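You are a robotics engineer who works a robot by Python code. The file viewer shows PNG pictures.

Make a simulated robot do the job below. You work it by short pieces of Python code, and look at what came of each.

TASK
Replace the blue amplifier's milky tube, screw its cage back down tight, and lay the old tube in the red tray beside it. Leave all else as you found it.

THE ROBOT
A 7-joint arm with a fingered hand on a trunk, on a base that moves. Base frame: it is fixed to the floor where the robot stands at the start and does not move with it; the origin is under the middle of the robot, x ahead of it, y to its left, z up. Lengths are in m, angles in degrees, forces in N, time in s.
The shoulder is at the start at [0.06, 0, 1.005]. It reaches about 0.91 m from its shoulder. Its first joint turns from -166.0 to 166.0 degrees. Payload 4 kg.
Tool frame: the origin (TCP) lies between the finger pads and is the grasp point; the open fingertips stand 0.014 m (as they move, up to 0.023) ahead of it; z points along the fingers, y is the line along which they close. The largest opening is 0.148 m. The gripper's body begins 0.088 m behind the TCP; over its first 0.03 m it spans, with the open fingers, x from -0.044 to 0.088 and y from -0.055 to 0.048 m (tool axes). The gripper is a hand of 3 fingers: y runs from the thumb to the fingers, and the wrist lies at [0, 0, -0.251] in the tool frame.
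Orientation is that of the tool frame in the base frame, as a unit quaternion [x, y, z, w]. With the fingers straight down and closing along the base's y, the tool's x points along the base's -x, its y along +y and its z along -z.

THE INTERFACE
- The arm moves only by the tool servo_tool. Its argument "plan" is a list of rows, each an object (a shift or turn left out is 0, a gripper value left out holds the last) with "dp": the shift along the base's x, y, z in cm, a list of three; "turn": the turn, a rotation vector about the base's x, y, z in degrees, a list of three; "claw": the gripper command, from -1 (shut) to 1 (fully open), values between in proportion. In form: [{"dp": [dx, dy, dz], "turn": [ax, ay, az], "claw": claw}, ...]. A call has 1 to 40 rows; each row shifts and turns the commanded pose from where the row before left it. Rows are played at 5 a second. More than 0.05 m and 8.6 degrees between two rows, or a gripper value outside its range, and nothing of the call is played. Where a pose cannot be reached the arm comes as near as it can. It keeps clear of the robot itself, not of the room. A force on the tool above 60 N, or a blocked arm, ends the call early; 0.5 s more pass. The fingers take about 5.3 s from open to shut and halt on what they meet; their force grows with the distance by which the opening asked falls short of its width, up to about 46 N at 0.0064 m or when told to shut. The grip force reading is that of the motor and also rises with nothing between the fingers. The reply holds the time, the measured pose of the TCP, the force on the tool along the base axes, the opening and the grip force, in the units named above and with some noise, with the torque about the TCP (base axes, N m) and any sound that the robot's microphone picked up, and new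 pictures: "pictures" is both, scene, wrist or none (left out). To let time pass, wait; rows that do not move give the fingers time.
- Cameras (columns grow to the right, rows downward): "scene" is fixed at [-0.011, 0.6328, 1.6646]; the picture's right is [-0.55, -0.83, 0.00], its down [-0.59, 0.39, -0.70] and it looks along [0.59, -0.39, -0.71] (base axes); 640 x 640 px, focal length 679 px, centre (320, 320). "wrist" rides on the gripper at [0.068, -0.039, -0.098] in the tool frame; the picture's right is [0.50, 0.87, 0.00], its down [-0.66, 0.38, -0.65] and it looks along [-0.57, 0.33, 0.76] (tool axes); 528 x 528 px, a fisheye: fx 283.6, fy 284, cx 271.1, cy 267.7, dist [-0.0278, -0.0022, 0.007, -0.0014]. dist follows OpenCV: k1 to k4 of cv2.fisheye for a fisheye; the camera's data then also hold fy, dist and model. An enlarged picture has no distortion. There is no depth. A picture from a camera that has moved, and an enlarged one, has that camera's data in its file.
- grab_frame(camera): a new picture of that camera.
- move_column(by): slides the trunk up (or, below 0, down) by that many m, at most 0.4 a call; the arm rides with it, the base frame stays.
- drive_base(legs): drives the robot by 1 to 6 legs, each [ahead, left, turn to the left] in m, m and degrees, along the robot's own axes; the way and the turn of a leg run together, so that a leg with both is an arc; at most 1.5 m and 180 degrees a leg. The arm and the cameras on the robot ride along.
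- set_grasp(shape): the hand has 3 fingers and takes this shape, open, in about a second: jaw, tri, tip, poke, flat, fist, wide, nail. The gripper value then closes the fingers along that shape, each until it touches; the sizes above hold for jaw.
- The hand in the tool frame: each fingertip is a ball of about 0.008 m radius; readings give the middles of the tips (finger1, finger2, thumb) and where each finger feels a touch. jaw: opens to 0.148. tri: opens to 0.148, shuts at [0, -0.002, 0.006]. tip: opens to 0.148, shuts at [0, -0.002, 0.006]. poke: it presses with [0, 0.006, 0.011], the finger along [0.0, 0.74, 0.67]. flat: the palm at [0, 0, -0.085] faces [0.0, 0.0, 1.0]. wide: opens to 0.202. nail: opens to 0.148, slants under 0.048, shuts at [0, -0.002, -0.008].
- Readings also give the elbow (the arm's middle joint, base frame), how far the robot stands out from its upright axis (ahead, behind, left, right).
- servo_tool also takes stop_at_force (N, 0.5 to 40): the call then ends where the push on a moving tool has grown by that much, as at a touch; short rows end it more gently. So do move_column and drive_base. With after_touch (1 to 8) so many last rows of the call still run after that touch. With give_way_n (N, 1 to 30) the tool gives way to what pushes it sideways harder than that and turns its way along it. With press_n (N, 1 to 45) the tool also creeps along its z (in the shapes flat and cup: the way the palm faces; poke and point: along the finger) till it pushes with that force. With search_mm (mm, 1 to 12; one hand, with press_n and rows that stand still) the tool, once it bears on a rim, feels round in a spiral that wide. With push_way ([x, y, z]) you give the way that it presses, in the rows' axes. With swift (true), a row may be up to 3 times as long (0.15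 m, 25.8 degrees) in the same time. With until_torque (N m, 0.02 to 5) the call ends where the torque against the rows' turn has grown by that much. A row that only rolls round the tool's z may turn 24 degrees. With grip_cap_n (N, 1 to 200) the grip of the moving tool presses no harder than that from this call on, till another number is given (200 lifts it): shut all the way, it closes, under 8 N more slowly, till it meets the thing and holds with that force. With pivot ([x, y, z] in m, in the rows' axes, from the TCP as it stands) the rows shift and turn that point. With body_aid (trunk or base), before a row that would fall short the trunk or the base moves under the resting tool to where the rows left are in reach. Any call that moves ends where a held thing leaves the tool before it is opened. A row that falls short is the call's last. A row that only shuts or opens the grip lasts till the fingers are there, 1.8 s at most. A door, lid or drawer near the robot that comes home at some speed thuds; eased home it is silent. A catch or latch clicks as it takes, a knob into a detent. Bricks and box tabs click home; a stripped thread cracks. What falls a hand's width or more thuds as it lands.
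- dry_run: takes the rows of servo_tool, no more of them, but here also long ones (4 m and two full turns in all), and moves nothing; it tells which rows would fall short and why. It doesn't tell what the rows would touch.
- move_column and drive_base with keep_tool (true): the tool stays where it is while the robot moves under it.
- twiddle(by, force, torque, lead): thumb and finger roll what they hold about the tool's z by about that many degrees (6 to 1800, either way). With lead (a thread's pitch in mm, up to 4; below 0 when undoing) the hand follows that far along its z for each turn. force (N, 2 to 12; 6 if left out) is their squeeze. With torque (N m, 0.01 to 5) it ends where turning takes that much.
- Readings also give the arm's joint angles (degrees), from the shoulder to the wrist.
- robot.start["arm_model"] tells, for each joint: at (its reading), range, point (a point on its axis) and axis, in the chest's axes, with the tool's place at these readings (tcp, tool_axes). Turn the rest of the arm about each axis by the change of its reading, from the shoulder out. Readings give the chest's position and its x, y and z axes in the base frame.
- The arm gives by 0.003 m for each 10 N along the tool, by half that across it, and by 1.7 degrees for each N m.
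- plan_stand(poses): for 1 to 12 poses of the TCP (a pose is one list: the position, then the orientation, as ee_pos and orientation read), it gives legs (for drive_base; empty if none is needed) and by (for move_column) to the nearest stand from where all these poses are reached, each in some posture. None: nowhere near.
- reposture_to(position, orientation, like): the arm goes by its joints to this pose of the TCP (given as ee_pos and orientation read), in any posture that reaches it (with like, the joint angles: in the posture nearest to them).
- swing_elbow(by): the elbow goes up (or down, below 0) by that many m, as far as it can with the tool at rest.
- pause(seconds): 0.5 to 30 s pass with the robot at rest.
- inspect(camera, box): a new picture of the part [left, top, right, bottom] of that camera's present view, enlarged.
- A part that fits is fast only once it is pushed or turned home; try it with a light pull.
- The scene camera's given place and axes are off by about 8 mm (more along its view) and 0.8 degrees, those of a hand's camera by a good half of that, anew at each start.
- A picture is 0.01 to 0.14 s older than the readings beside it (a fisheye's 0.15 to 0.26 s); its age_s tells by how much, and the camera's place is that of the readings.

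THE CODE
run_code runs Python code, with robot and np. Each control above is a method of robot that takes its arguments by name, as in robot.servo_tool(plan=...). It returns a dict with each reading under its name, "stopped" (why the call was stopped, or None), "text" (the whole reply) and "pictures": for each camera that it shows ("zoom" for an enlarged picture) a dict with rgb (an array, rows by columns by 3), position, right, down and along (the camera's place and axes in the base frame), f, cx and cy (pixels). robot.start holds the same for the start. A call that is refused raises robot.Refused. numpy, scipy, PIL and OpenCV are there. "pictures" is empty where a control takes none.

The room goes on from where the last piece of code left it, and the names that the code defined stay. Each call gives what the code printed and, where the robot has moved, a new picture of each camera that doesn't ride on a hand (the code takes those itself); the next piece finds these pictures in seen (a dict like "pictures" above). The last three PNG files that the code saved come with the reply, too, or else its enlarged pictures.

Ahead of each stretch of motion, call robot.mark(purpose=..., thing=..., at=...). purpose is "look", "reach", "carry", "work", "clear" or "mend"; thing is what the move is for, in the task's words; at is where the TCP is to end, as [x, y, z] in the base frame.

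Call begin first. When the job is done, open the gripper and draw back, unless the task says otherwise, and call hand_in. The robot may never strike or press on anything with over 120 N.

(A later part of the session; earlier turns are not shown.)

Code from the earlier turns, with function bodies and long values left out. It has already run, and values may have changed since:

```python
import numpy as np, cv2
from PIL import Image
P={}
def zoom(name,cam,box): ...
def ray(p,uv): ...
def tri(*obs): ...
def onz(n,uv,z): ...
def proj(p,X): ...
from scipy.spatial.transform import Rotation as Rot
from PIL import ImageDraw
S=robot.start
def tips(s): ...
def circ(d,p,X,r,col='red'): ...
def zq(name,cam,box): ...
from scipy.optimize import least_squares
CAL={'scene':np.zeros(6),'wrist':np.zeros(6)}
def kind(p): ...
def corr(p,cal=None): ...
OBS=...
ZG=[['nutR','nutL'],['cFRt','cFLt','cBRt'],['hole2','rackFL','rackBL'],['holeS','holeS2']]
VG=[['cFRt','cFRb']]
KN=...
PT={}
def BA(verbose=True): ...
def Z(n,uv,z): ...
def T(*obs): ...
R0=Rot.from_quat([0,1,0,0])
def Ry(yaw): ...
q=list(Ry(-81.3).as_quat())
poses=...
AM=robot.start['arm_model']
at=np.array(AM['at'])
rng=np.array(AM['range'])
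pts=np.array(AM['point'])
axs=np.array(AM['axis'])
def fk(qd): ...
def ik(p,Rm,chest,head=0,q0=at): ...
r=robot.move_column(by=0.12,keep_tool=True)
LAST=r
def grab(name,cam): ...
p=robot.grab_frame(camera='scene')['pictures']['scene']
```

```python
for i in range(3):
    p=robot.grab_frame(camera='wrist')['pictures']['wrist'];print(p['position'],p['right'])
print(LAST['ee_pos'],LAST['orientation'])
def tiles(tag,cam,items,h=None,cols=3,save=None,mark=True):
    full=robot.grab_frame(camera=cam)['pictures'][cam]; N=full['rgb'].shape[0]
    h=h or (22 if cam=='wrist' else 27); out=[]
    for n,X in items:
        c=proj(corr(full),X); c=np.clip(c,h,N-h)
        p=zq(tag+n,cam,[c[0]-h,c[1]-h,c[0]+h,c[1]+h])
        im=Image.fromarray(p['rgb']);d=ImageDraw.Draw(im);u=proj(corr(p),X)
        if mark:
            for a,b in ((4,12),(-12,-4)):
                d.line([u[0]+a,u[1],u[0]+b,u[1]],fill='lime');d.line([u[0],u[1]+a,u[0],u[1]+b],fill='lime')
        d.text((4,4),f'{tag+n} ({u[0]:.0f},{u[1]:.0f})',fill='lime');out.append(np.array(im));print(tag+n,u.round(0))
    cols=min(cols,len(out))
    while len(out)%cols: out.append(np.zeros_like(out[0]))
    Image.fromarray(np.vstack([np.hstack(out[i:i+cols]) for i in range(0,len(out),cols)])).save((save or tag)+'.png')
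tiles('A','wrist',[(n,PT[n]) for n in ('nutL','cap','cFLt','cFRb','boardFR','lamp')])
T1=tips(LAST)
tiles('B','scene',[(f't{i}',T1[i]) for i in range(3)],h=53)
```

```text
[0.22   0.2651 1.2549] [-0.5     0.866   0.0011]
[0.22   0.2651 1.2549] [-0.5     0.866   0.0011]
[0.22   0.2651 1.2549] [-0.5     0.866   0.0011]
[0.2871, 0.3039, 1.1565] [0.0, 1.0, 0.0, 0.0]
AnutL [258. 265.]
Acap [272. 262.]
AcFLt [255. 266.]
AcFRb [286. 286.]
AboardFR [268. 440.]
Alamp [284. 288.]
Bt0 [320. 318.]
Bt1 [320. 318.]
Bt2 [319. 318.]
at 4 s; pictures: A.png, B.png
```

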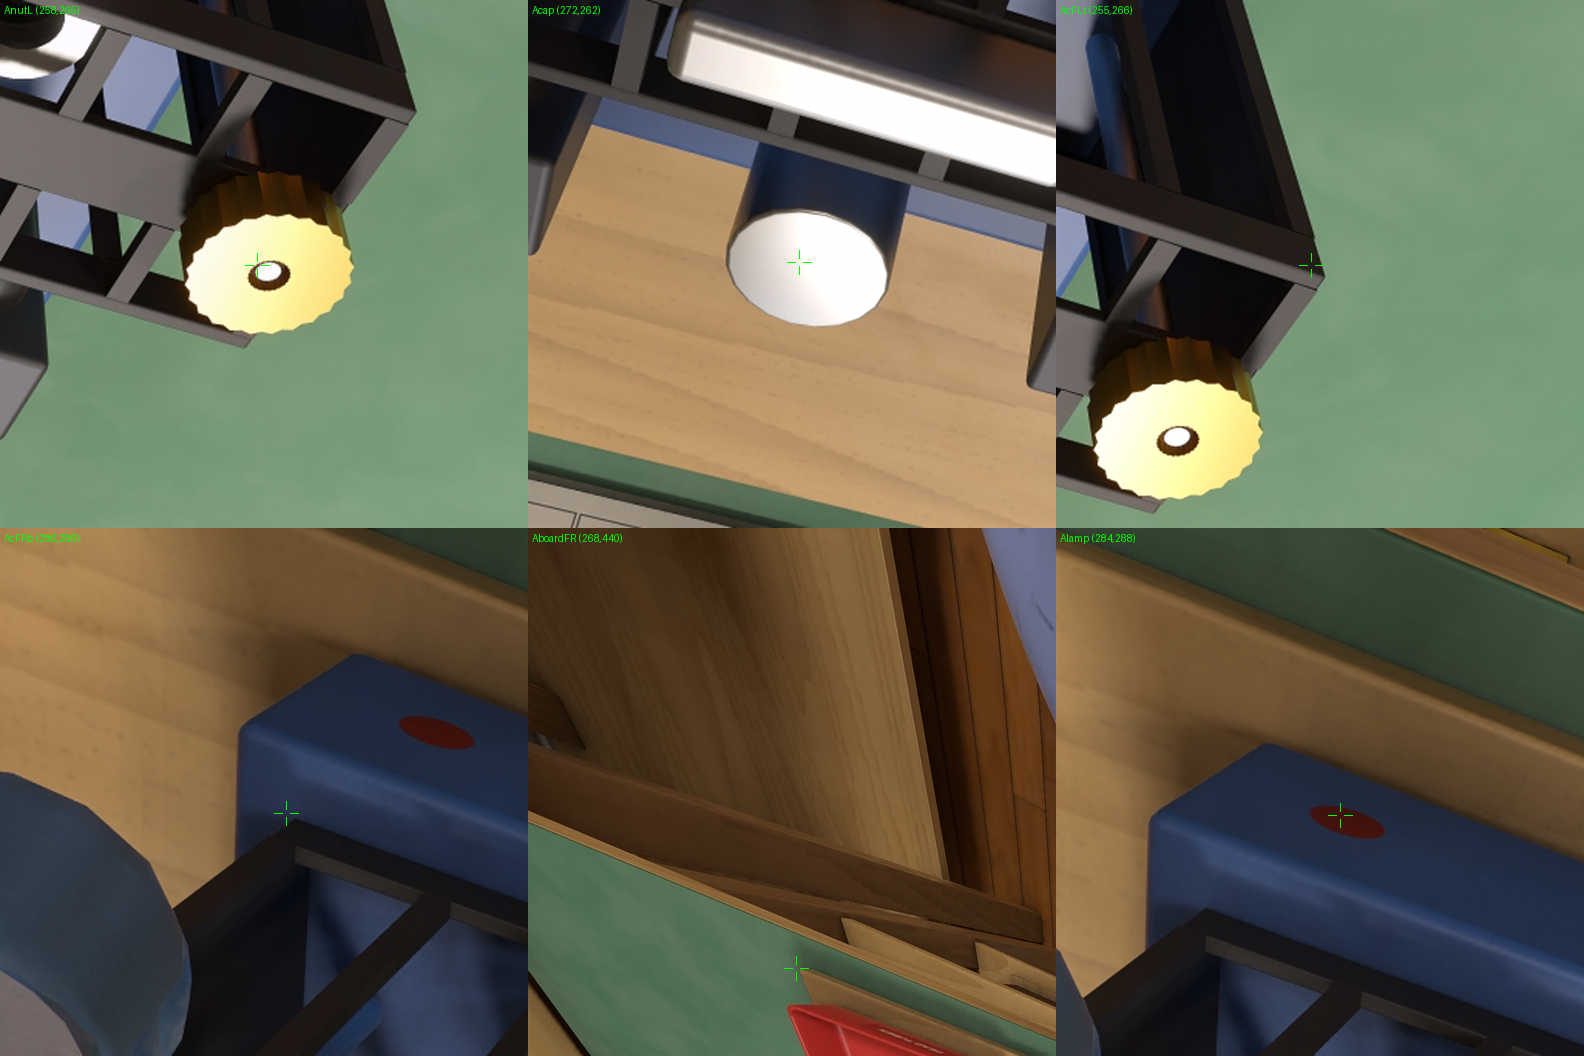

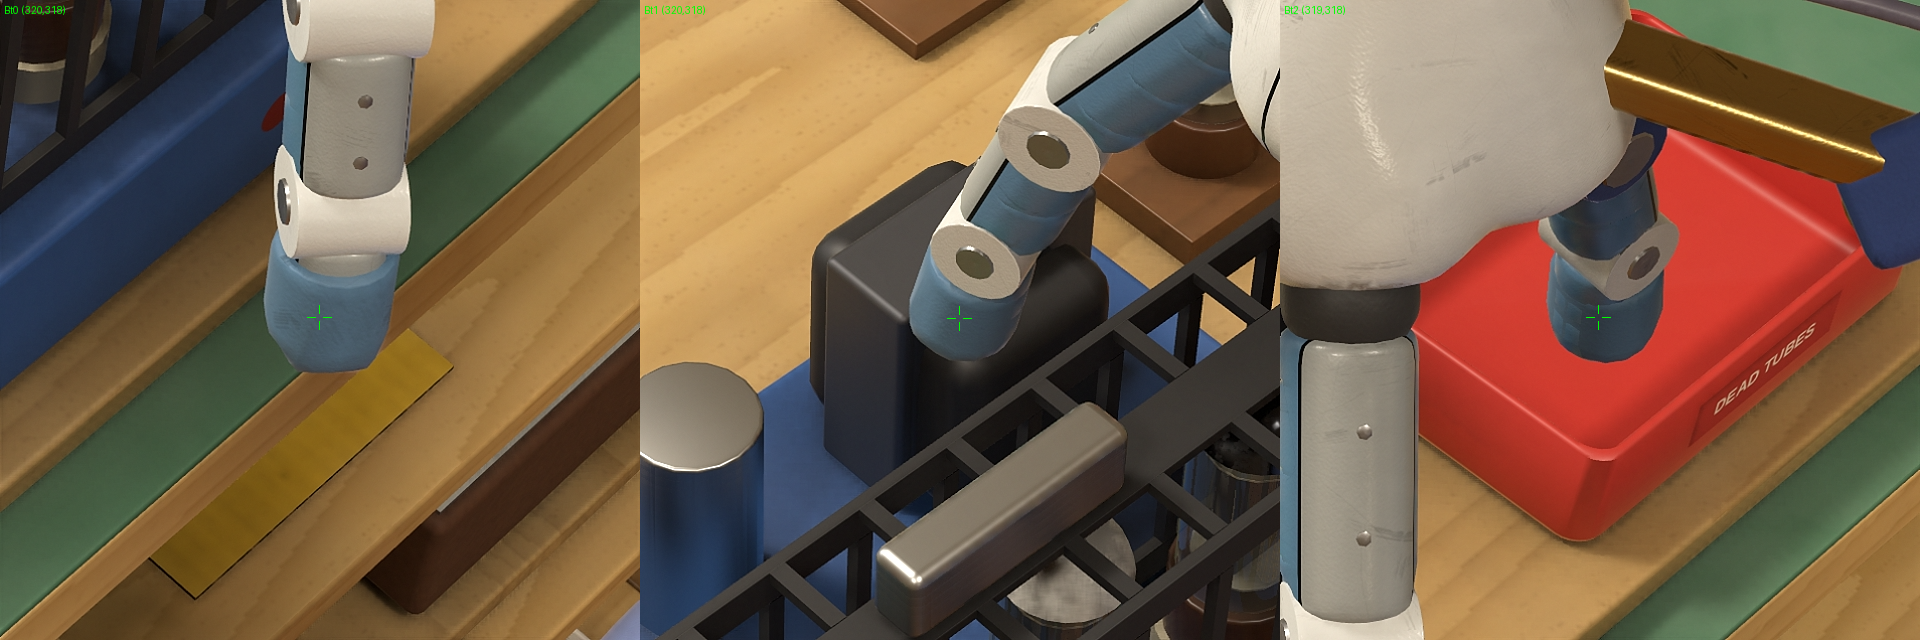

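```python
OBS['nutL'].append(('AnutL',(269,275)));OBS['cap'].append(('Acap',(280,268)));OBS['cFLt'].append(('AcFLt',(269,277)))
OBS['cFRb'].append(('AcFRb',(295,291)));OBS['lamp'].append(('Alamp',(291,294)));OBS['boardFR'].append(('AboardFR',(272,442)))
OBS['cBLt']=[('c',(118,189)),('AnutL',(246,348))];ZG[1].append('cBLt')
KN+=[('Bt0',(328,315),T1[0],1.0),('Bt1',(323,312),T1[1],1.0),('Bt2',(325,312),T1[2],1.0)]
VE={}
def vkey(p): return tuple(np.round(p['position'],4))
def corr(p,cal=None,ve=None):
    if isinstance(p,str): p=P[p]
    c=(cal or CAL)[kind(p)]+(VE if ve is None else ve).get(vkey(p),0)
    R=np.array([p['right'],p['down'],p['along']]).T
    R2=R@Rot.from_rotvec(c[3:]).as_matrix()
    q=dict(p); q['position']=np.array(p['position'])+R@c[:3]; q['right'],q['down'],q['along']=R2.T
    return q
def BA(verbose=True):
    names=list(OBS); views=sorted({vkey(P[a]) for n in names for a,b in OBS[n] if kind(P[a])=='wrist'}); nv=len(views)
    x0=np.concatenate([CAL['scene'],CAL['wrist'],np.zeros(6*nv)]+[T(*OBS[n])[0] for n in names])
    def un(x): return {'scene':x[:6],'wrist':x[6:12]},dict(zip(views,x[12:12+6*nv].reshape(-1,6))),dict(zip(names,x[12+6*nv:].reshape(-1,3)))
    def rr(p,uv,X):
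        o,d=ray(p,uv); v=X-o; L=v@d; return v-L*d,L
    def f(x,rep=False):
        cal,ve,X=un(x); r=[];cc={}
        def C(n):
            if n not in cc: cc[n]=corr(n,cal,ve)
            return cc[n]
        r+=list(x[:3]/[.006,.006,.01])+list(x[3:6]/np.radians(.6))+list(x[6:9]/[.003,.003,.005])+list(x[9:12]/np.radians(.35))
        for v in views: r+=list(ve[v][:3]/0.0004)+list(ve[v][3:]/np.radians(0.05))
        for n in names:
            es=[]
            for pn,uv in OBS[n]:
                e,L=rr(C(pn),uv,X[n]); r+=list(e/np.hypot(0.0002,L*1.2/P[pn]['f'])); es.append(round(float(np.linalg.norm(e))*1000,1))
            if rep: print(n,X[n].round(4),es)
        for pn,uv,Xk,s in KN:
            e,L=rr(C(pn),uv,Xk); r+=list(e/(s*1e-3))
        for g in ZG:
            for n in g[1:]: r.append((X[n][2]-X[g[0]][2])/0.0002)
        for a,b in VG: r+=list((X[a]-X[b])[:2]/0.0003)
        return np.array(r)
    s=least_squares(f,x0,x_scale=0.001,max_nfev=12)
    cal,ve,X=un(s.x);CAL.update(cal);VE.update(ve);PT.update(X)
    sd=np.sqrt(np.diag(np.linalg.inv(s.jac.T@s.jac)))
    if verbose:
        f(s.x,True)
        for i,k in enumerate(CAL): print(k,(CAL[k][:3]*1000).round(1),np.degrees(CAL[k][3:]).round(2),'sd',(sd[6*i:6*i+3]*1000).round(1),np.degrees(sd[6*i+3:6*i+6]).round(2))
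        for v in views: print(np.array(v),(ve[v][:3]*1000).round(1))
        print('cost',s.cost,'sd first pt',(sd[12+6*nv:15+6*nv]*1000).round(1))
BA()
print('nut dia',np.linalg.norm(Z('AnutL',(185,283),PT['nutL'][2])-Z('AnutL',(354,267),PT['nutL'][2])))
def claw(w): return float(np.clip(w/0.148*2-1,-1,1))
def short(r):
    global LAST; LAST=r
    R=Rot.from_quat(r['orientation'])
    skip=('elbow','trunk','robot x','stands','chest','orientation')
    print('; '.join(l for l in r['text'].split('\n') if not l.startswith(skip)),'| rot',(R*R0.inv()).as_euler('zyx',degrees=True).round(1))
    return r
def servo(plan,**k): return short(robot.servo_tool(plan=plan,**k))
def path(wps,Rend=None,w=None,step=0.03,rstep=7.0,blend=0.04,p0=None,Rs=None,rspan=(0,1),wspan=(0,1),nmin=3):
    p0=np.array(LAST['ee_pos'] if p0 is None else p0,float); Rs=Rot.from_quat(LAST['orientation']) if Rs is None else Rs
    W=[p0]+[np.array(a,float) for a in wps]; pl=[W[0]]
    for i in range(1,len(W)-1):
        a,b,c=W[i-1],W[i],W[i+1]; la,lc=np.linalg.norm(a-b),np.linalg.norm(c-b)
        A=b+(a-b)/la*min(blend,la/2);C=b+(c-b)/lc*min(blend,lc/2)
        pl+=[(1-t)**2*A+2*t*(1-t)*b+t*t*C for t in np.linspace(0,1,12)]
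    pl=np.array(pl+[W[-1]]); s=np.r_[0,np.cumsum(np.linalg.norm(np.diff(pl,axis=0),axis=1)+1e-9)]
    rv=np.zeros(3) if Rend is None else np.degrees((Rend*Rs.inv()).as_rotvec())
    n=nmin
    while True:
        v=np.minimum(1,np.minimum(np.arange(1,n+1),np.arange(n,0,-1))/3.);v/=v.sum()
        if v.max()*s[-1]<=step and v.max()*np.linalg.norm(rv)/(rspan[1]-rspan[0])<=rstep: break
        n+=1
    u=np.r_[0,np.cumsum(v)]; Q=np.array([np.interp(u*s[-1],s,pl[:,k]) for k in range(3)]).T
    ur=np.clip((u-rspan[0])/(rspan[1]-rspan[0]),0,1); rows=[]
    for i in range(n):
        row={'dp':[float(x) for x in (Q[i+1]-Q[i])*100],'turn':[float(x) for x in rv*(ur[i+1]-ur[i])]}
        if w is not None and u[i+1]>=wspan[0]: row['claw']=claw(w)
        rows.append(row)
    return rows
short(robot.set_grasp(shape='tip'))
n=PT['nutR']
robot.mark(purpose='reach',thing="the cage's right thumb nut",at=[float(n[0]),float(n[1]),float(n[2])])
r=servo(path([[n[0],n[1],1.12],[n[0],n[1],n[2]+0.035]],Ry(15),w=0.044,step=0.016))
grab('W2','wrist');
```

```text
nutR [0.4187 0.1812 1.03  ] [0.1, 0.1]
nutL [0.3815 0.4223 1.03  ] [0.0, 0.2, 0.1]
cap [0.4935 0.3162 0.9742] [0.4, 0.2, 0.1]
cFRt [0.392  0.1645 1.0162] [0.2, 0.4]
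cFLt [0.3508 0.4302 1.0162] [0.1, 0.4, 0.2]
cBRt [0.4487 0.1731 1.0162] [0.2, 0.4]
cFRb [0.392  0.1645 0.9159] [0.2, 0.5, 0.1]
lamp [0.3782 0.1753 0.8899] [0.2, 0.4, 0.2]
hole2 [0.5858 0.0411 0.8711] [0.1, 0.3]
rackFL [0.5469 0.1285 0.8711] [0.1, 0.9]
rackBL [0.5952 0.1362 0.8711] [0.0, 0.4]
holeS [0.6825 0.0729 0.8668] [0.0, 0.2]
holeS2 [0.6749 0.1223 0.8668] [0.1, 0.3]
boardFR [ 0.4056 -0.0986  0.8625] [0.2, 0.1, 1.1]
cBLt [0.4079 0.4394 1.0163] [0.2, 0.1]
scene [ 5.8 -3.3 12.7] [ 0.16  0.53 -0.38] sd [2.2 2.2 2.6] [0.18 0.18 0.14]
wrist [-2.3 -0.9 -1.2] [ 0.   -0.12 -0.17] sd [0.8 0.8 0.9] [0.18 0.15 0.14]
[0.2199 0.1109 1.2548] [ 0.2  0.3 -0.2]
[0.22   0.2651 1.2549] [-0.3 -0.4  0.2]
cost 12.534640345073017 sd first pt [0.9 0.7 1.1]
nut dia 0.026723959287500782
time: 5.1; ee_pos: [0.2877, 0.3019, 1.1581]; wrist_force: [0.1, 0.1, 0.3]; wrist_torque: [0.0, -0.04, 0.0]; opening: 0.1478; finger_force: 0.0; shape: tip; fingertips: [[0.0704, 0.0405, 0.0059], [-0.0711, 0.0407, 0.0058], [0.0, -0.0826, 0.0054]]; joint angles: [-32.0, -14.6, 1.0, 119.8, 0.2, 74.8, -57.1] | rot [ 0.  0. -0.]
time: 8.9; ee_pos: [0.4169, 0.1829, 1.0627]; wrist_force: [0.3, 0.4, 0.1]; wrist_torque: [0.0, 0.01, 0.0]; opening: 0.0439; finger_force: 0.0; shape: tip; fingertips: [[0.0251, 0.0151, 0.0051], [-0.025, 0.0149, 0.005], [-0.0002, -0.0296, 0.0058]]; joint angles: [-20.5, 5.4, -16.7, 116.9, 1.7, 58.1, -101.8]; joints allow a turn about the tool's z of: [280.0, -70.0] | rot [14.7  0.2 -0. ]
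at 9 s; pictures: scene, W2.png
```

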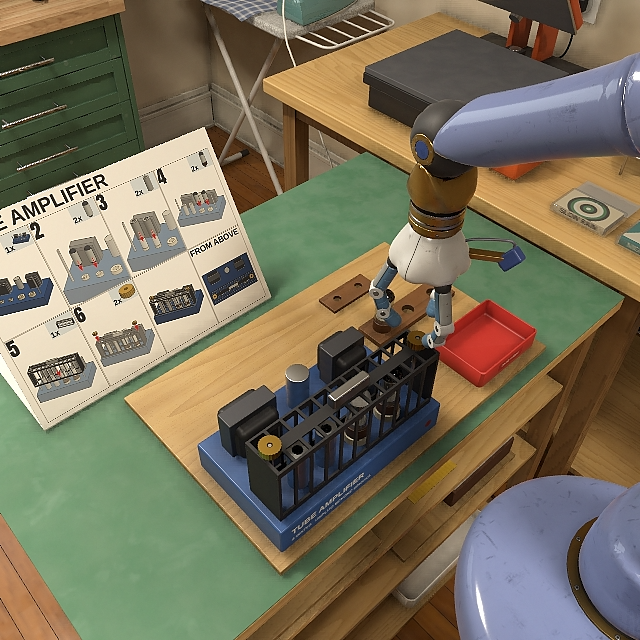

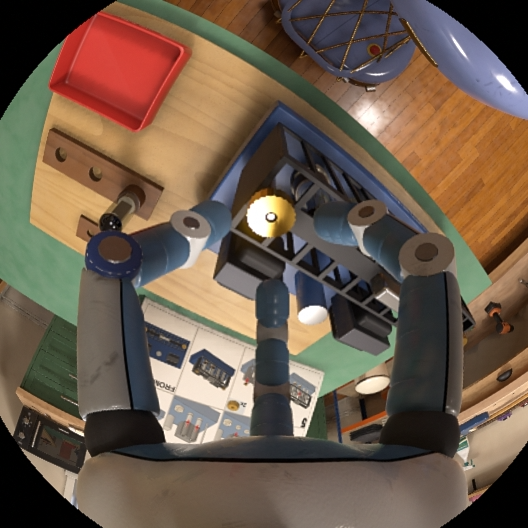

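```python
W0=P['W0']
Rc0=np.array([W0['right'],W0['down'],W0['along']]).T
RCT=R0.as_matrix().T@Rc0; CT=np.array([0.0677,-0.0391,-0.098])
def pose_of(p):
    R=Rot.from_matrix(np.array([p['right'],p['down'],p['along']]).T@RCT.T)
    return np.array(p['position'])-R.apply(CT),R
def pose(): return pose_of(robot.grab_frame(camera='wrist')['pictures']['wrist'])
def eul(R): return (R*R0.inv()).as_euler('zyx',degrees=True).round(2)
for n_ in ('W0','W1','W2'):
    a,b=pose_of(P[n_]);print(a.round(4),eul(b))
def tipsP(pr,s): return [pr[0]+pr[1].apply(t) for t in s['fingertips']]
T0=tipsP(pose_of(P['W0']),S);T1=tipsP(pose_of(P['W1']),S)
KN=[(a,b,(T1 if a[0]=='B' else T0)[int(a[-1])],d) for a,b,c,d in KN]
tiles('C','wrist',[(n,PT[n]) for n in ('nutR','cap','cFRb','hole2','rackFL','cBRt')],h=32)
```

```text
[0.2876 0.15   1.1568] [ 0.  0. -0.]
[0.2875 0.3043 1.1568] [0.02 0.1  0.02]
[0.4185 0.184  1.063 ] [14.75  0.24 -0.03]
CnutR [264. 273.]
Ccap [256. 256.]
CcFRb [260. 287.]
Chole2 [307. 293.]
CrackFL [287. 287.]
CcBRt [273. 275.]
at 9 s; pictures: C.png
```

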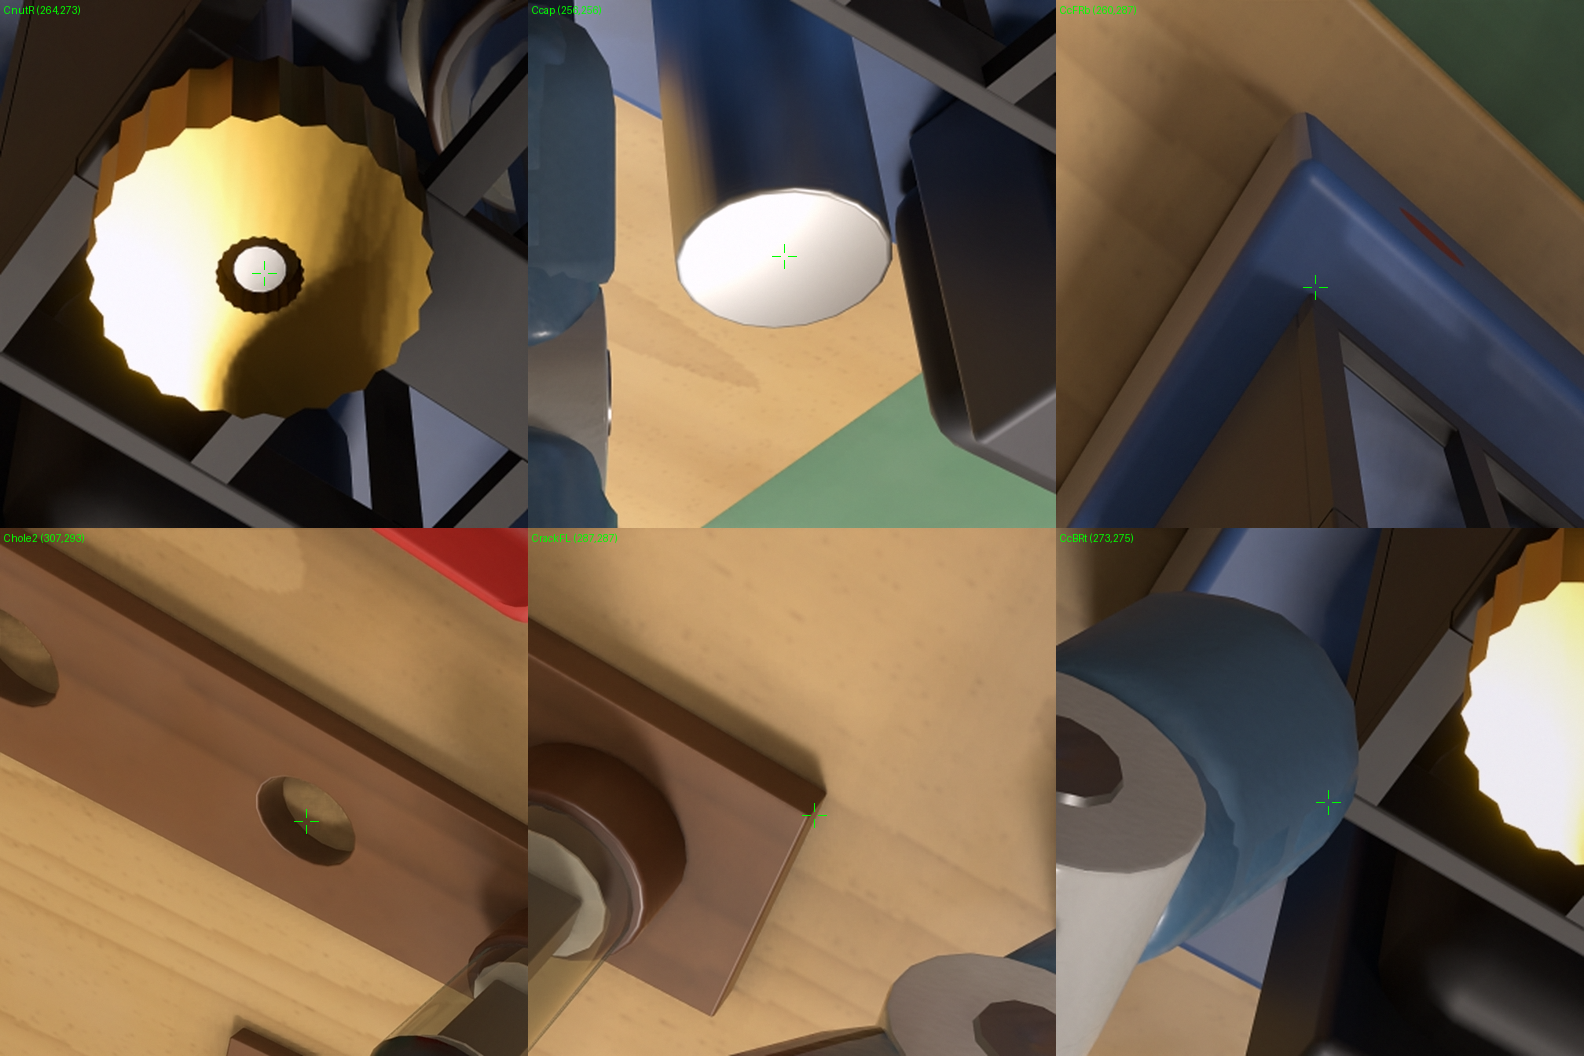

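```python
OBS['nutR'].append(('CnutR',(260,275)));OBS['cap'].append(('Ccap',(256,258)));OBS['cFRb'].append(('CcFRb',(258,290)))
OBS['hole2'].append(('Chole2',(306,293)));OBS['rackFL'].append(('CrackFL',(284,288)));OBS['rackBL'].append(('CrackFL',(184,488)))
BA()
n=PT['nutR'];p0,Rs=pose()
r=servo(path([[n[0],n[1],n[2]+0.0015]],Ry(15),p0=p0,Rs=Rs,step=0.01),stop_at_force=4)
a,b=pose();print(a.round(4),eul(b))
def look(tag,X=None,hs=40,hw=75):
    if X is None: 
        a,b=pose();X=a+b.apply([0,0,0.008])
    ims=[]
    for cam,h in (('scene',hs),('wrist',hw)):
        full=robot.grab_frame(camera=cam)['pictures'][cam];N=full['rgb'].shape[0]
        c=np.clip(proj(corr(full),X),h,N-h);p=zq(tag+cam[0],cam,[c[0]-h,c[1]-h,c[0]+h,c[1]+h])
        im=np.zeros((640,N,3),np.uint8);im[:N]=p['rgb'];ims.append(im)
    Image.fromarray(np.hstack(ims)).save(tag+'.png')
look('D')
```

```text
nutR [0.4188 0.1825 1.03  ] [0.1, 0.2, 0.0]
nutL [0.3818 0.4231 1.0301] [0.1, 0.2, 0.1]
cap [0.4933 0.3173 0.9746] [0.6, 0.1, 0.0, 0.1]
cFRt [0.3922 0.166  1.0164] [0.2, 0.4]
cFLt [0.3511 0.4311 1.0164] [0.1, 0.4, 0.2]
cBRt [0.4487 0.1745 1.0163] [0.2, 0.5]
cFRb [0.3922 0.166  0.9162] [0.2, 0.5, 0.1, 0.1]
lamp [0.3785 0.1767 0.89  ] [0.2, 0.4, 0.2]
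hole2 [0.5861 0.0425 0.8706] [0.3, 0.3, 0.3]
rackFL [0.5474 0.1298 0.8706] [0.3, 0.9, 0.1]
rackBL [0.5963 0.137  0.8706] [0.4, 0.9, 0.3]
holeS [0.6828 0.0744 0.8667] [0.0, 0.3]
holeS2 [0.6752 0.1238 0.8667] [0.1, 0.3]
boardFR [ 0.4063 -0.0973  0.8616] [0.2, 0.0, 0.9]
cBLt [0.4081 0.4402 1.0164] [0.2, 0.2]
scene [ 6.2 -3.1 13.6] [ 0.15  0.45 -0.33] sd [1.9 1.9 2.2] [0.15 0.15 0.13]
wrist [-1.2 -0.3 -0.1] [-0.01 -0.14 -0.16] sd [0.7 0.6 0.8] [0.14 0.13 0.13]
[0.2199 0.1109 1.2548] [ 0.3  0.4 -0.2]
[0.22   0.2651 1.2549] [-0.4 -0.4  0.3]
[0.3634 0.129  1.1613] [ 0.1 -0.  -0. ]
cost 14.720368695396406 sd first pt [0.7 0.6 0.9]
time: 10.9; ee_pos: [0.4189, 0.1799, 1.0343]; wrist_force: [-0.6, -0.1, -0.3]; wrist_torque: [0.02, -0.02, -0.01]; opening: 0.0439; finger_force: 0.1; shape: tip; fingertips: [[0.0251, 0.0151, 0.0051], [-0.025, 0.0149, 0.005], [-0.0002, -0.0296, 0.0058]]; joint angles: [-19.7, 7.6, -16.6, 120.3, 2.8, 52.0, -103.7]; joints allow a turn about the tool's z of: [340.0, -70.0] | rot [15.2 -0.6  0.1]
[0.4196 0.1815 1.0338] [15.19 -0.54  0.12]
at 11 s; pictures: scene, D.png
```

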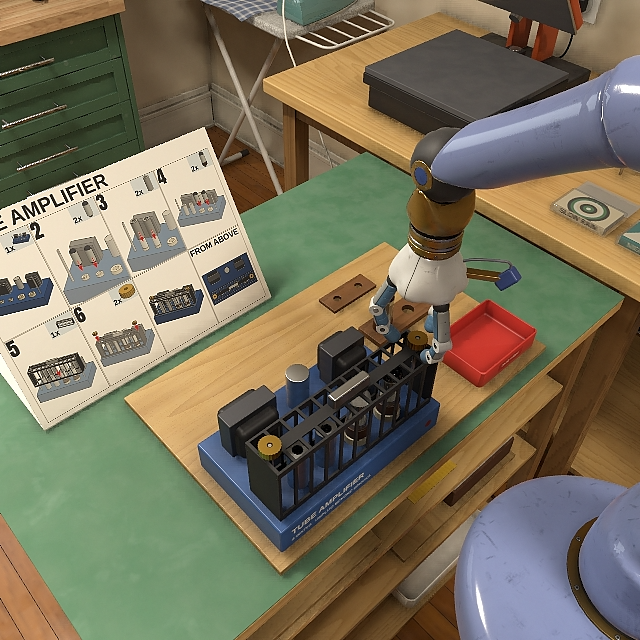

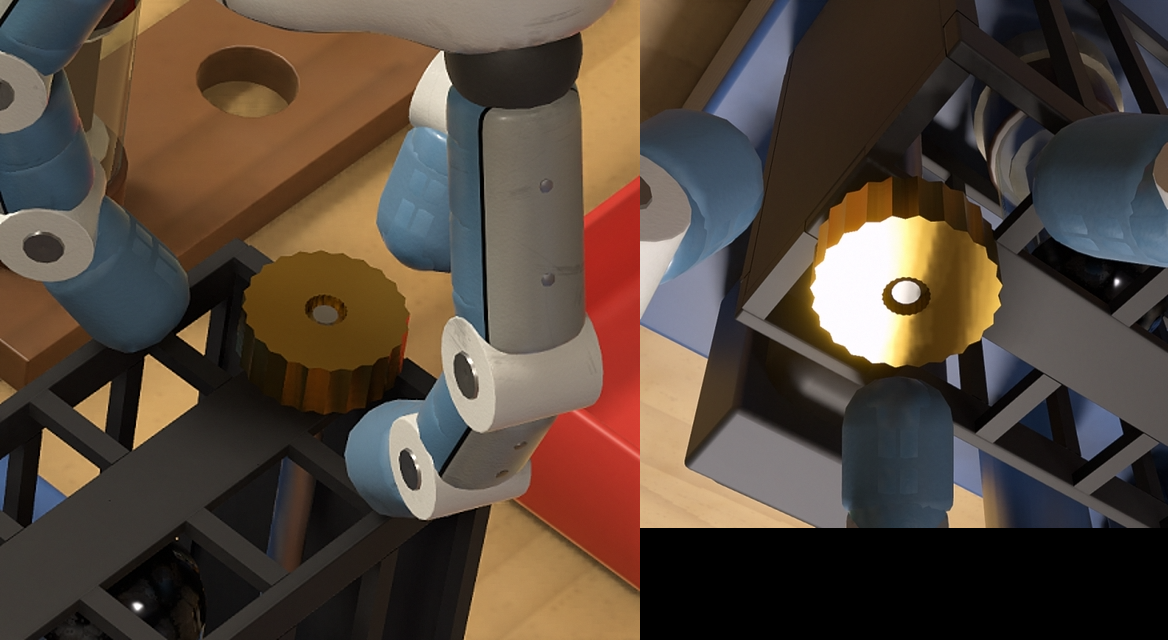

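```python
a,b=pose();print(a.round(4),eul(b))
print(T(('Ds',(326,310)),('Dw',(266,296))))
print(proj(corr('Dw'),PT['nutR']),proj(corr('Ds'),PT['nutR']))
```

```text
[0.4196 0.1815 1.0338] [15.19 -0.54  0.12]
(array([0.4194, 0.1822, 1.0303]), [0.7, 0.7])
[273.98690997 289.08594549] [324.65345189 311.10810709]
at 11 s; pictures: none, as the robot has not moved
```

```python
tiles('E','wrist',[(n,PT[n]) for n in ('nutR','cap','cFRb','hole2','rackFL','cBRt')],h=32)
```

```text
EnutR [260. 268.]
Ecap [250. 247.]
EcFRb [257. 286.]
Ehole2 [304. 293.]
ErackFL [289. 281.]
EcBRt [271. 266.]
at 11 s; pictures: E.png
```

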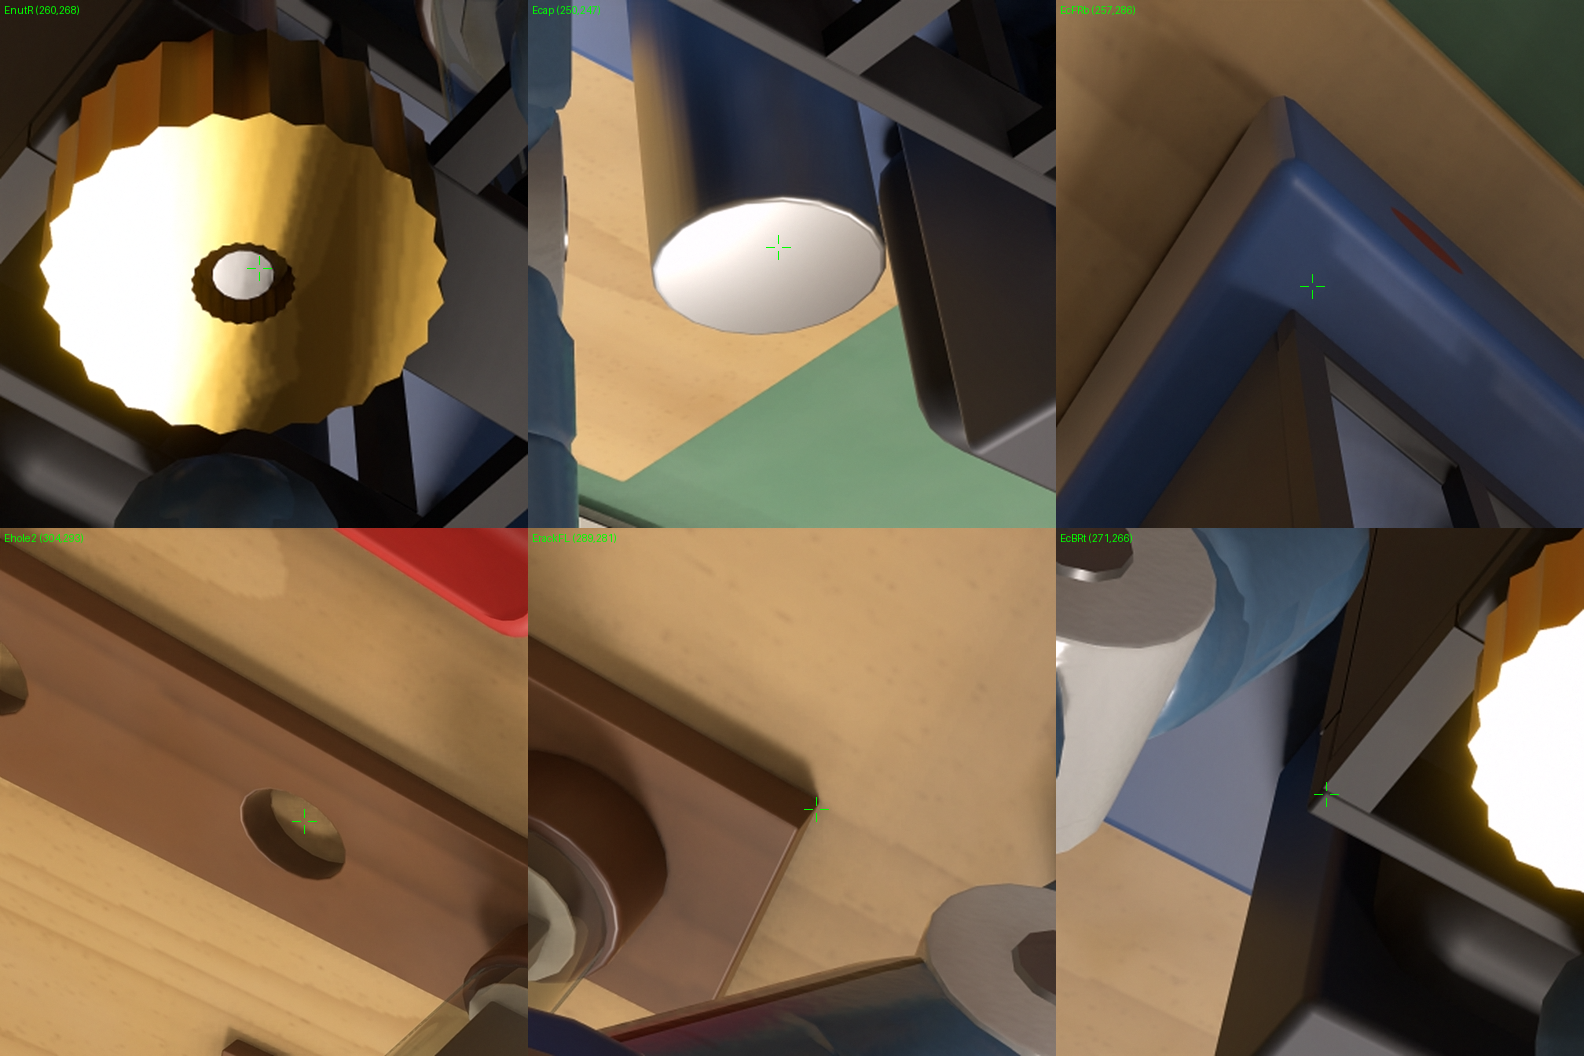

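```python
def pnp(obs):
    p=P[obs[0][0]];k=vkey(p)
    def f(x):
        r=list(x[:3]/0.003)+list(x[3:]/np.radians(1))
        for pn,uv,X in obs:
            X=PT[X] if isinstance(X,str) else np.array(X)
            o,d=ray(corr(pn,None,{k:x}),uv);v=X-o;L=v@d;r+=list((v-L*d)/np.hypot(0.0002,L*1.2/P[pn]['f']))
        return np.array(r)
    s=least_squares(f,np.zeros(6),x_scale=1e-3);VE[k]=s.x
    z={'scene':np.zeros(6),'wrist':np.zeros(6)}
    a,b=pose_of(corr(p,z));print('pnp',a.round(4),eul(b),'err',(s.x[:3]*1e3).round(1),np.degrees(s.x[3:]).round(2),'cost',round(s.cost,1));return a,b
pnp([('EnutR',(243,283),'nutR'),('Ecap',(241,266),'cap'),('EcFRb',(237,310),'cFRb'),('Ehole2',(293,306),'hole2'),('ErackFL',(273,300),'rackFL'),('EcBRt',(254,282),'cBRt'),('Dw',(307,51),'cFRt')]);
print(fk(np.array(LAST['joint angles']))[0]+np.array([0,0.1543,1.125]),eul(Rot.from_matrix(fk(np.array(LAST['joint angles']))[1])))
print(LAST['text'])
```

```text
pnp [0.4176 0.1817 1.0334] [1.509e+01 2.000e-02 1.000e-02] err [ 1.2 -0.2 -0.4] [0.48 0.18 0.28] cost 33.9
[0.41845905 0.18077472 1.03535133] [15.24 -0.44  0.07]
time: 10.9
ee_pos: [0.4189, 0.1799, 1.0343]
orientation: [-0.132, 0.991, 0.0, 0.005]
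wrist_force: [-0.6, -0.1, -0.3]
wrist_torque: [0.02, -0.02, -0.01]
opening: 0.0439
finger_force: 0.1
shape: tip
fingertips: [[0.0251, 0.0151, 0.0051], [-0.025, 0.0149, 0.005], [-0.0002, -0.0296, 0.0058]]
joint angles: [-19.7, 7.6, -16.6, 120.3, 2.8, 52.0, -103.7]
elbow: [0.1356, 0.1759, 1.451]
joints allow a turn about the tool's z of: [340.0, -70.0]
trunk travel left (down, up): [-0.56, 0.03]
robot x, y, heading: [-0.0024, 0.1524, 0.1]
stands out: [0.474, 0.285, 0.331, 0.266]
chest position: [-0.0008, 0.1547, 1.1232]
chest axes: [[1.0, -0.0001, 0.0], [0.0001, 1.0, 0.0], [0.0, 0.0, 1.0]]
at 11 s; pictures: none, as the robot has not moved
```

```python
r=servo([{'dp':[0.05,0.035,-0.09],'claw':claw(0.032)},{'dp':[0.05,0.035,-0.09]}])
robot.mark(purpose='work',thing="the cage's right thumb nut",at=[0.4188,0.1825,1.04])
r=short(robot.twiddle(by=-360,force=10,lead=-1.0))
look('F')
```

```text
time: 11.8; ee_pos: [0.4205, 0.1821, 1.0322]; wrist_force: [-0.8, 0.7, -0.1]; wrist_torque: [-0.05, 0.01, 0.0]; opening: 0.0311; finger_force: 0.0; shape: tip; fingertips: [[0.0178, 0.0092, 0.0031], [-0.0149, 0.0077, 0.0027], [0.0006, -0.0169, 0.0027]]; touch: [[0.0122, 0.0065, 0.003], [-0.0089, 0.0063, 0.0024], [0.0005, -0.0124, 0.0026]]; joint angles: [-19.7, 8.2, -16.5, 119.9, 2.9, 52.1, -103.6]; joints allow a turn about the tool's z of: [330.0, -70.0] | rot [15.2 -0.2 -0.1]
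time: 44.0; ee_pos: [0.4175, 0.1813, 1.0343]; wrist_force: [-0.6, -0.5, -0.9]; mean force: [0.06, -0.07, -0.09]; wrist_torque: [0.0, 0.01, 0.02]; opening: 0.0565; finger_force: 0.0; shape: tip; fingertips: [[0.0308, 0.0183, 0.0055], [-0.0315, 0.0177, 0.0061], [0.0001, -0.037, 0.0064]]; joint angles: [-8.8, 7.4, -4.6, 120.1, 0.6, 52.6, -102.1]; fingers rolled: -360.0; strokes: 3 | rot [16.  -0.  -0.1]
at 44 s; pictures: scene, F.png
```

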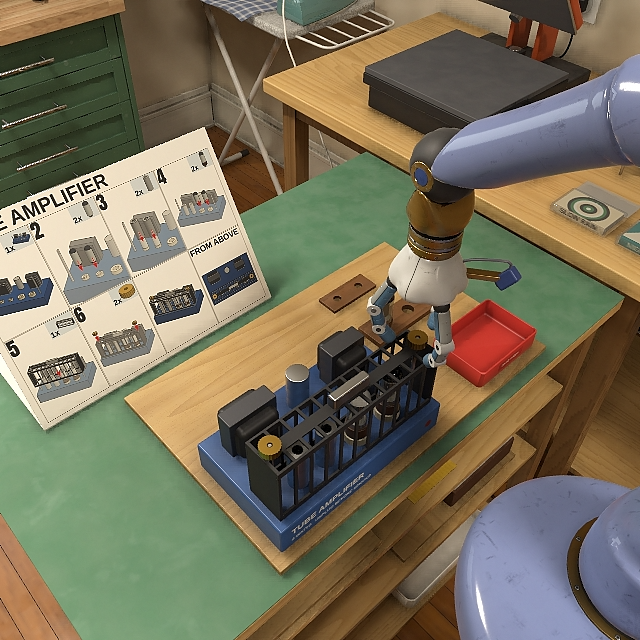

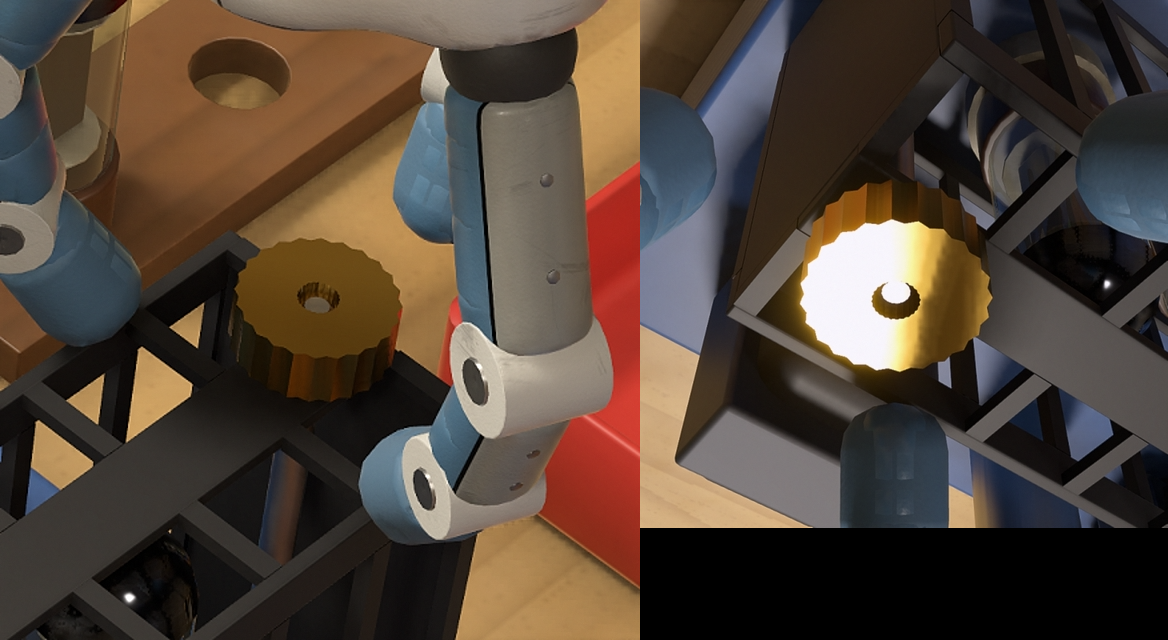

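```python
def zon(n,uv,xy):
    o,d=ray(corr(n),uv);t=((np.array(xy[:2])-o[:2])@d[:2])/(d[:2]@d[:2]);X=o+t*d;return X.round(4)
print(zon('Ds',(326,310),PT['nutR']),zon('Fs',(318.5,297),PT['nutR']))
p=zq('b2','scene',[345,255,455,365])
A=P['b']['rgb'][420:580,340:500];B=p['rgb'][420:580,340:500]
Image.fromarray(cv2.resize(np.hstack([A,B]),None,fx=4,fy=4,interpolation=cv2.INTER_CUBIC)).save('cmp.png')
tiles('G','wrist',[('nutR',PT['nutR'])],h=32)
```

```text
[0.4186 0.1824 1.0303] [0.4187 0.1824 1.0315]
GnutR [260. 264.]
at 44 s; pictures: cmp.png, G.png
```

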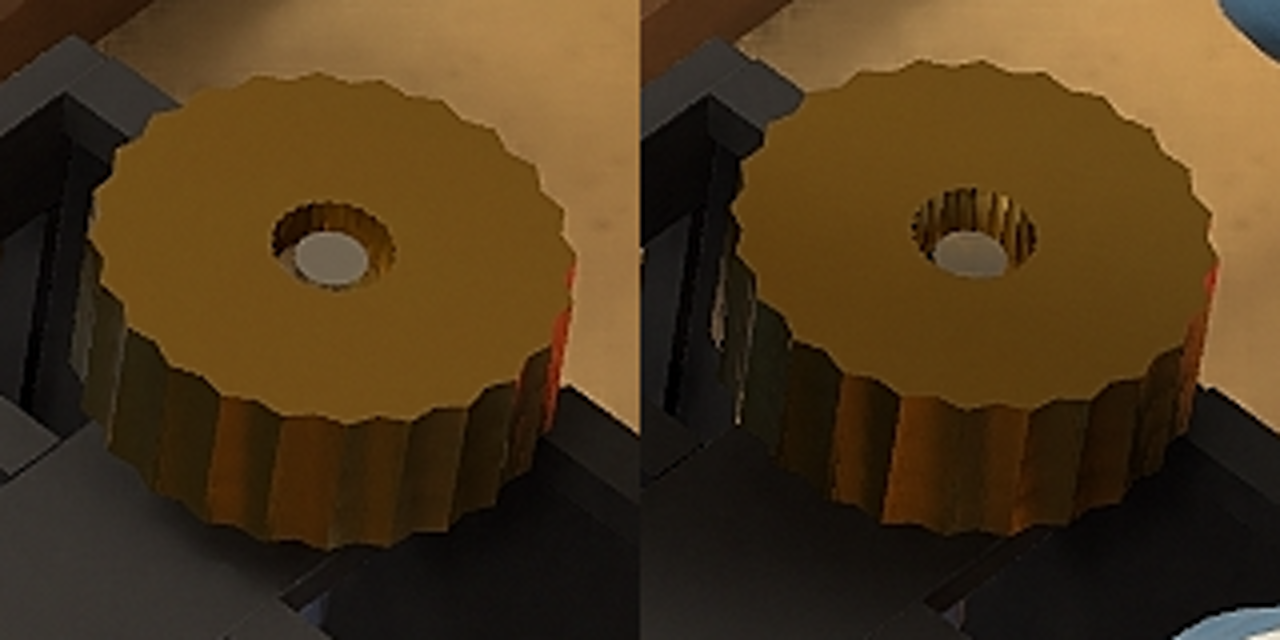

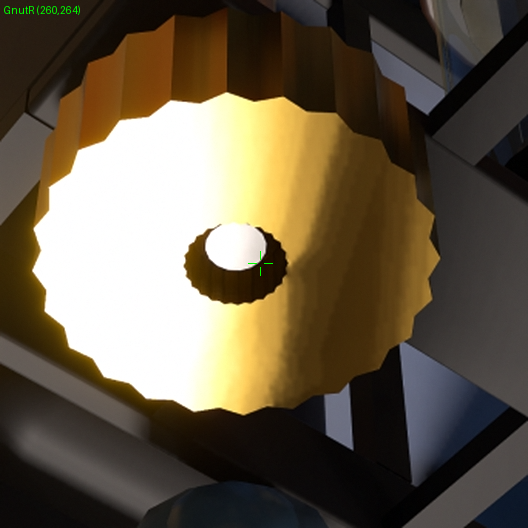

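```python
r=short(robot.twiddle(by=-1800,force=8,lead=-1.15));print(r['stopped'])
a,b=pose();print(a.round(4),eul(b))
look('H')
```

```text
time: 106.3; ee_pos: [0.4166, 0.1825, 1.0356]; wrist_force: [0.7, -0.7, 0.3]; mean force: [-0.18, -0.1, -0.12]; wrist_torque: [0.0, 0.05, -0.02]; opening: 0.0305; finger_force: 0.1; shape: tip; fingertips: [[0.0208, 0.011, 0.0062], [-0.0204, 0.0123, 0.0057], [-0.0007, -0.0225, 0.0063]]; joint angles: [5.3, 7.5, 10.6, 119.6, -1.7, 53.3, -149.7]; fingers rolled: -950.0; strokes: 6 | rot [65.8  0.2 -0.1]
None
[0.4186 0.1827 1.0349] [65.84  0.26 -0.09]
at 106 s; pictures: scene, H.png
```

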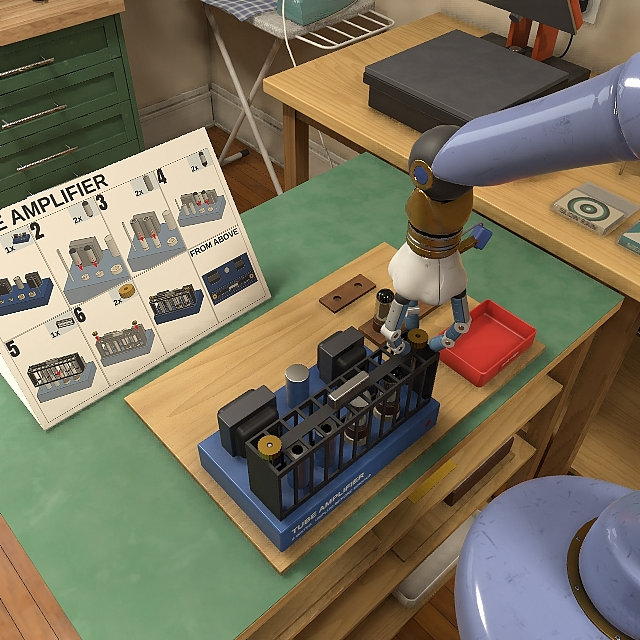

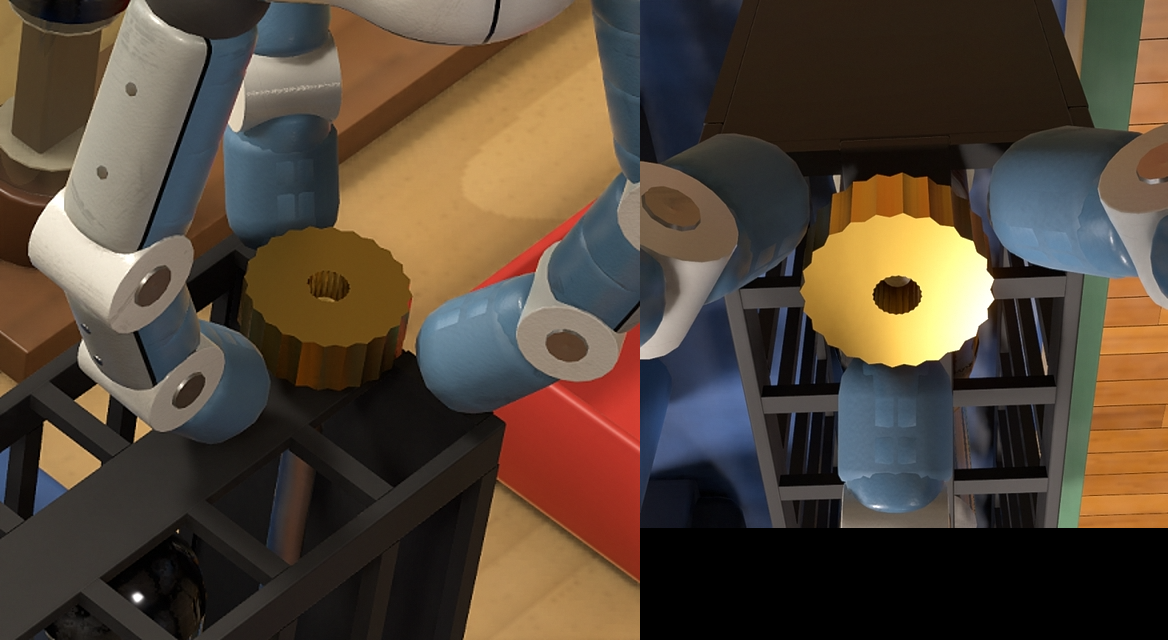

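```python
print(r['text']);print([k for k in r])
print(zon('Hs',(328,286),PT['nutR']))
```

```text
time: 106.3
ee_pos: [0.4166, 0.1825, 1.0356]
orientation: [-0.543, 0.839, 0.0, -0.002]
wrist_force: [0.7, -0.7, 0.3]
mean force: [-0.18, -0.1, -0.12]
wrist_torque: [0.0, 0.05, -0.02]
opening: 0.0305
finger_force: 0.1
shape: tip
fingertips: [[0.0208, 0.011, 0.0062], [-0.0204, 0.0123, 0.0057], [-0.0007, -0.0225, 0.0063]]
joint angles: [5.3, 7.5, 10.6, 119.6, -1.7, 53.3, -149.7]
elbow: [0.1399, 0.1526, 1.4531]
trunk travel left (down, up): [-0.559, 0.031]
robot x, y, heading: [-0.0024, 0.1524, 0.1]
stands out: [0.482, 0.285, 0.331, 0.266]
chest position: [-0.0008, 0.1548, 1.1232]
chest axes: [[1.0, -0.0001, 0.0], [0.0001, 1.0, -0.0001], [0.0, 0.0001, 1.0]]
fingers rolled: -950.0
strokes: 6
['stopped', 'text', 'time', 'ee_pos', 'orientation', 'wrist_force', 'mean force', 'wrist_torque', 'opening', 'finger_force', 'shape', 'fingertips', 'joint angles', 'elbow', 'trunk travel left (down, up)', 'robot x, y, heading', 'stands out', 'chest position', 'chest axes', 'fingers rolled', 'strokes', 'pictures']
[0.4187 0.1824 1.034 ]
at 106 s; pictures: none, as the robot has not moved
```

```python
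r=short(robot.twiddle(by=-1800,force=8,lead=-1.0));print(r['stopped'])
a,b=pose();print(a.round(4),eul(b))
look('H')
```

```text
time: 131.9; ee_pos: [0.4182, 0.1817, 1.0426]; wrist_force: [0.1, 0.6, 0.3]; wrist_torque: [-0.01, 0.02, 0.01]; opening: 0.0212; finger_force: 5.8; shape: tip; fingertips: [[0.0155, 0.0093, 0.0054], [-0.0158, 0.0089, 0.0062], [-0.0003, -0.0176, 0.0057]]; touch: [[0.0123, 0.0051, 0.006], [-0.0111, 0.0057, 0.0068], [-0.0003, -0.0118, 0.0055]]; joint angles: [6.9, 7.1, 12.4, 118.9, -2.1, 54.4, -149.4]; fingers rolled: -360.0; strokes: 3; stopped: it has come off its thread and is still held | rot [65.9  0.3 -0.2]
it has come off its thread and is still held
[0.418  0.182  1.0412] [66.    0.36 -0.22]
at 132 s; pictures: scene, H.png
```

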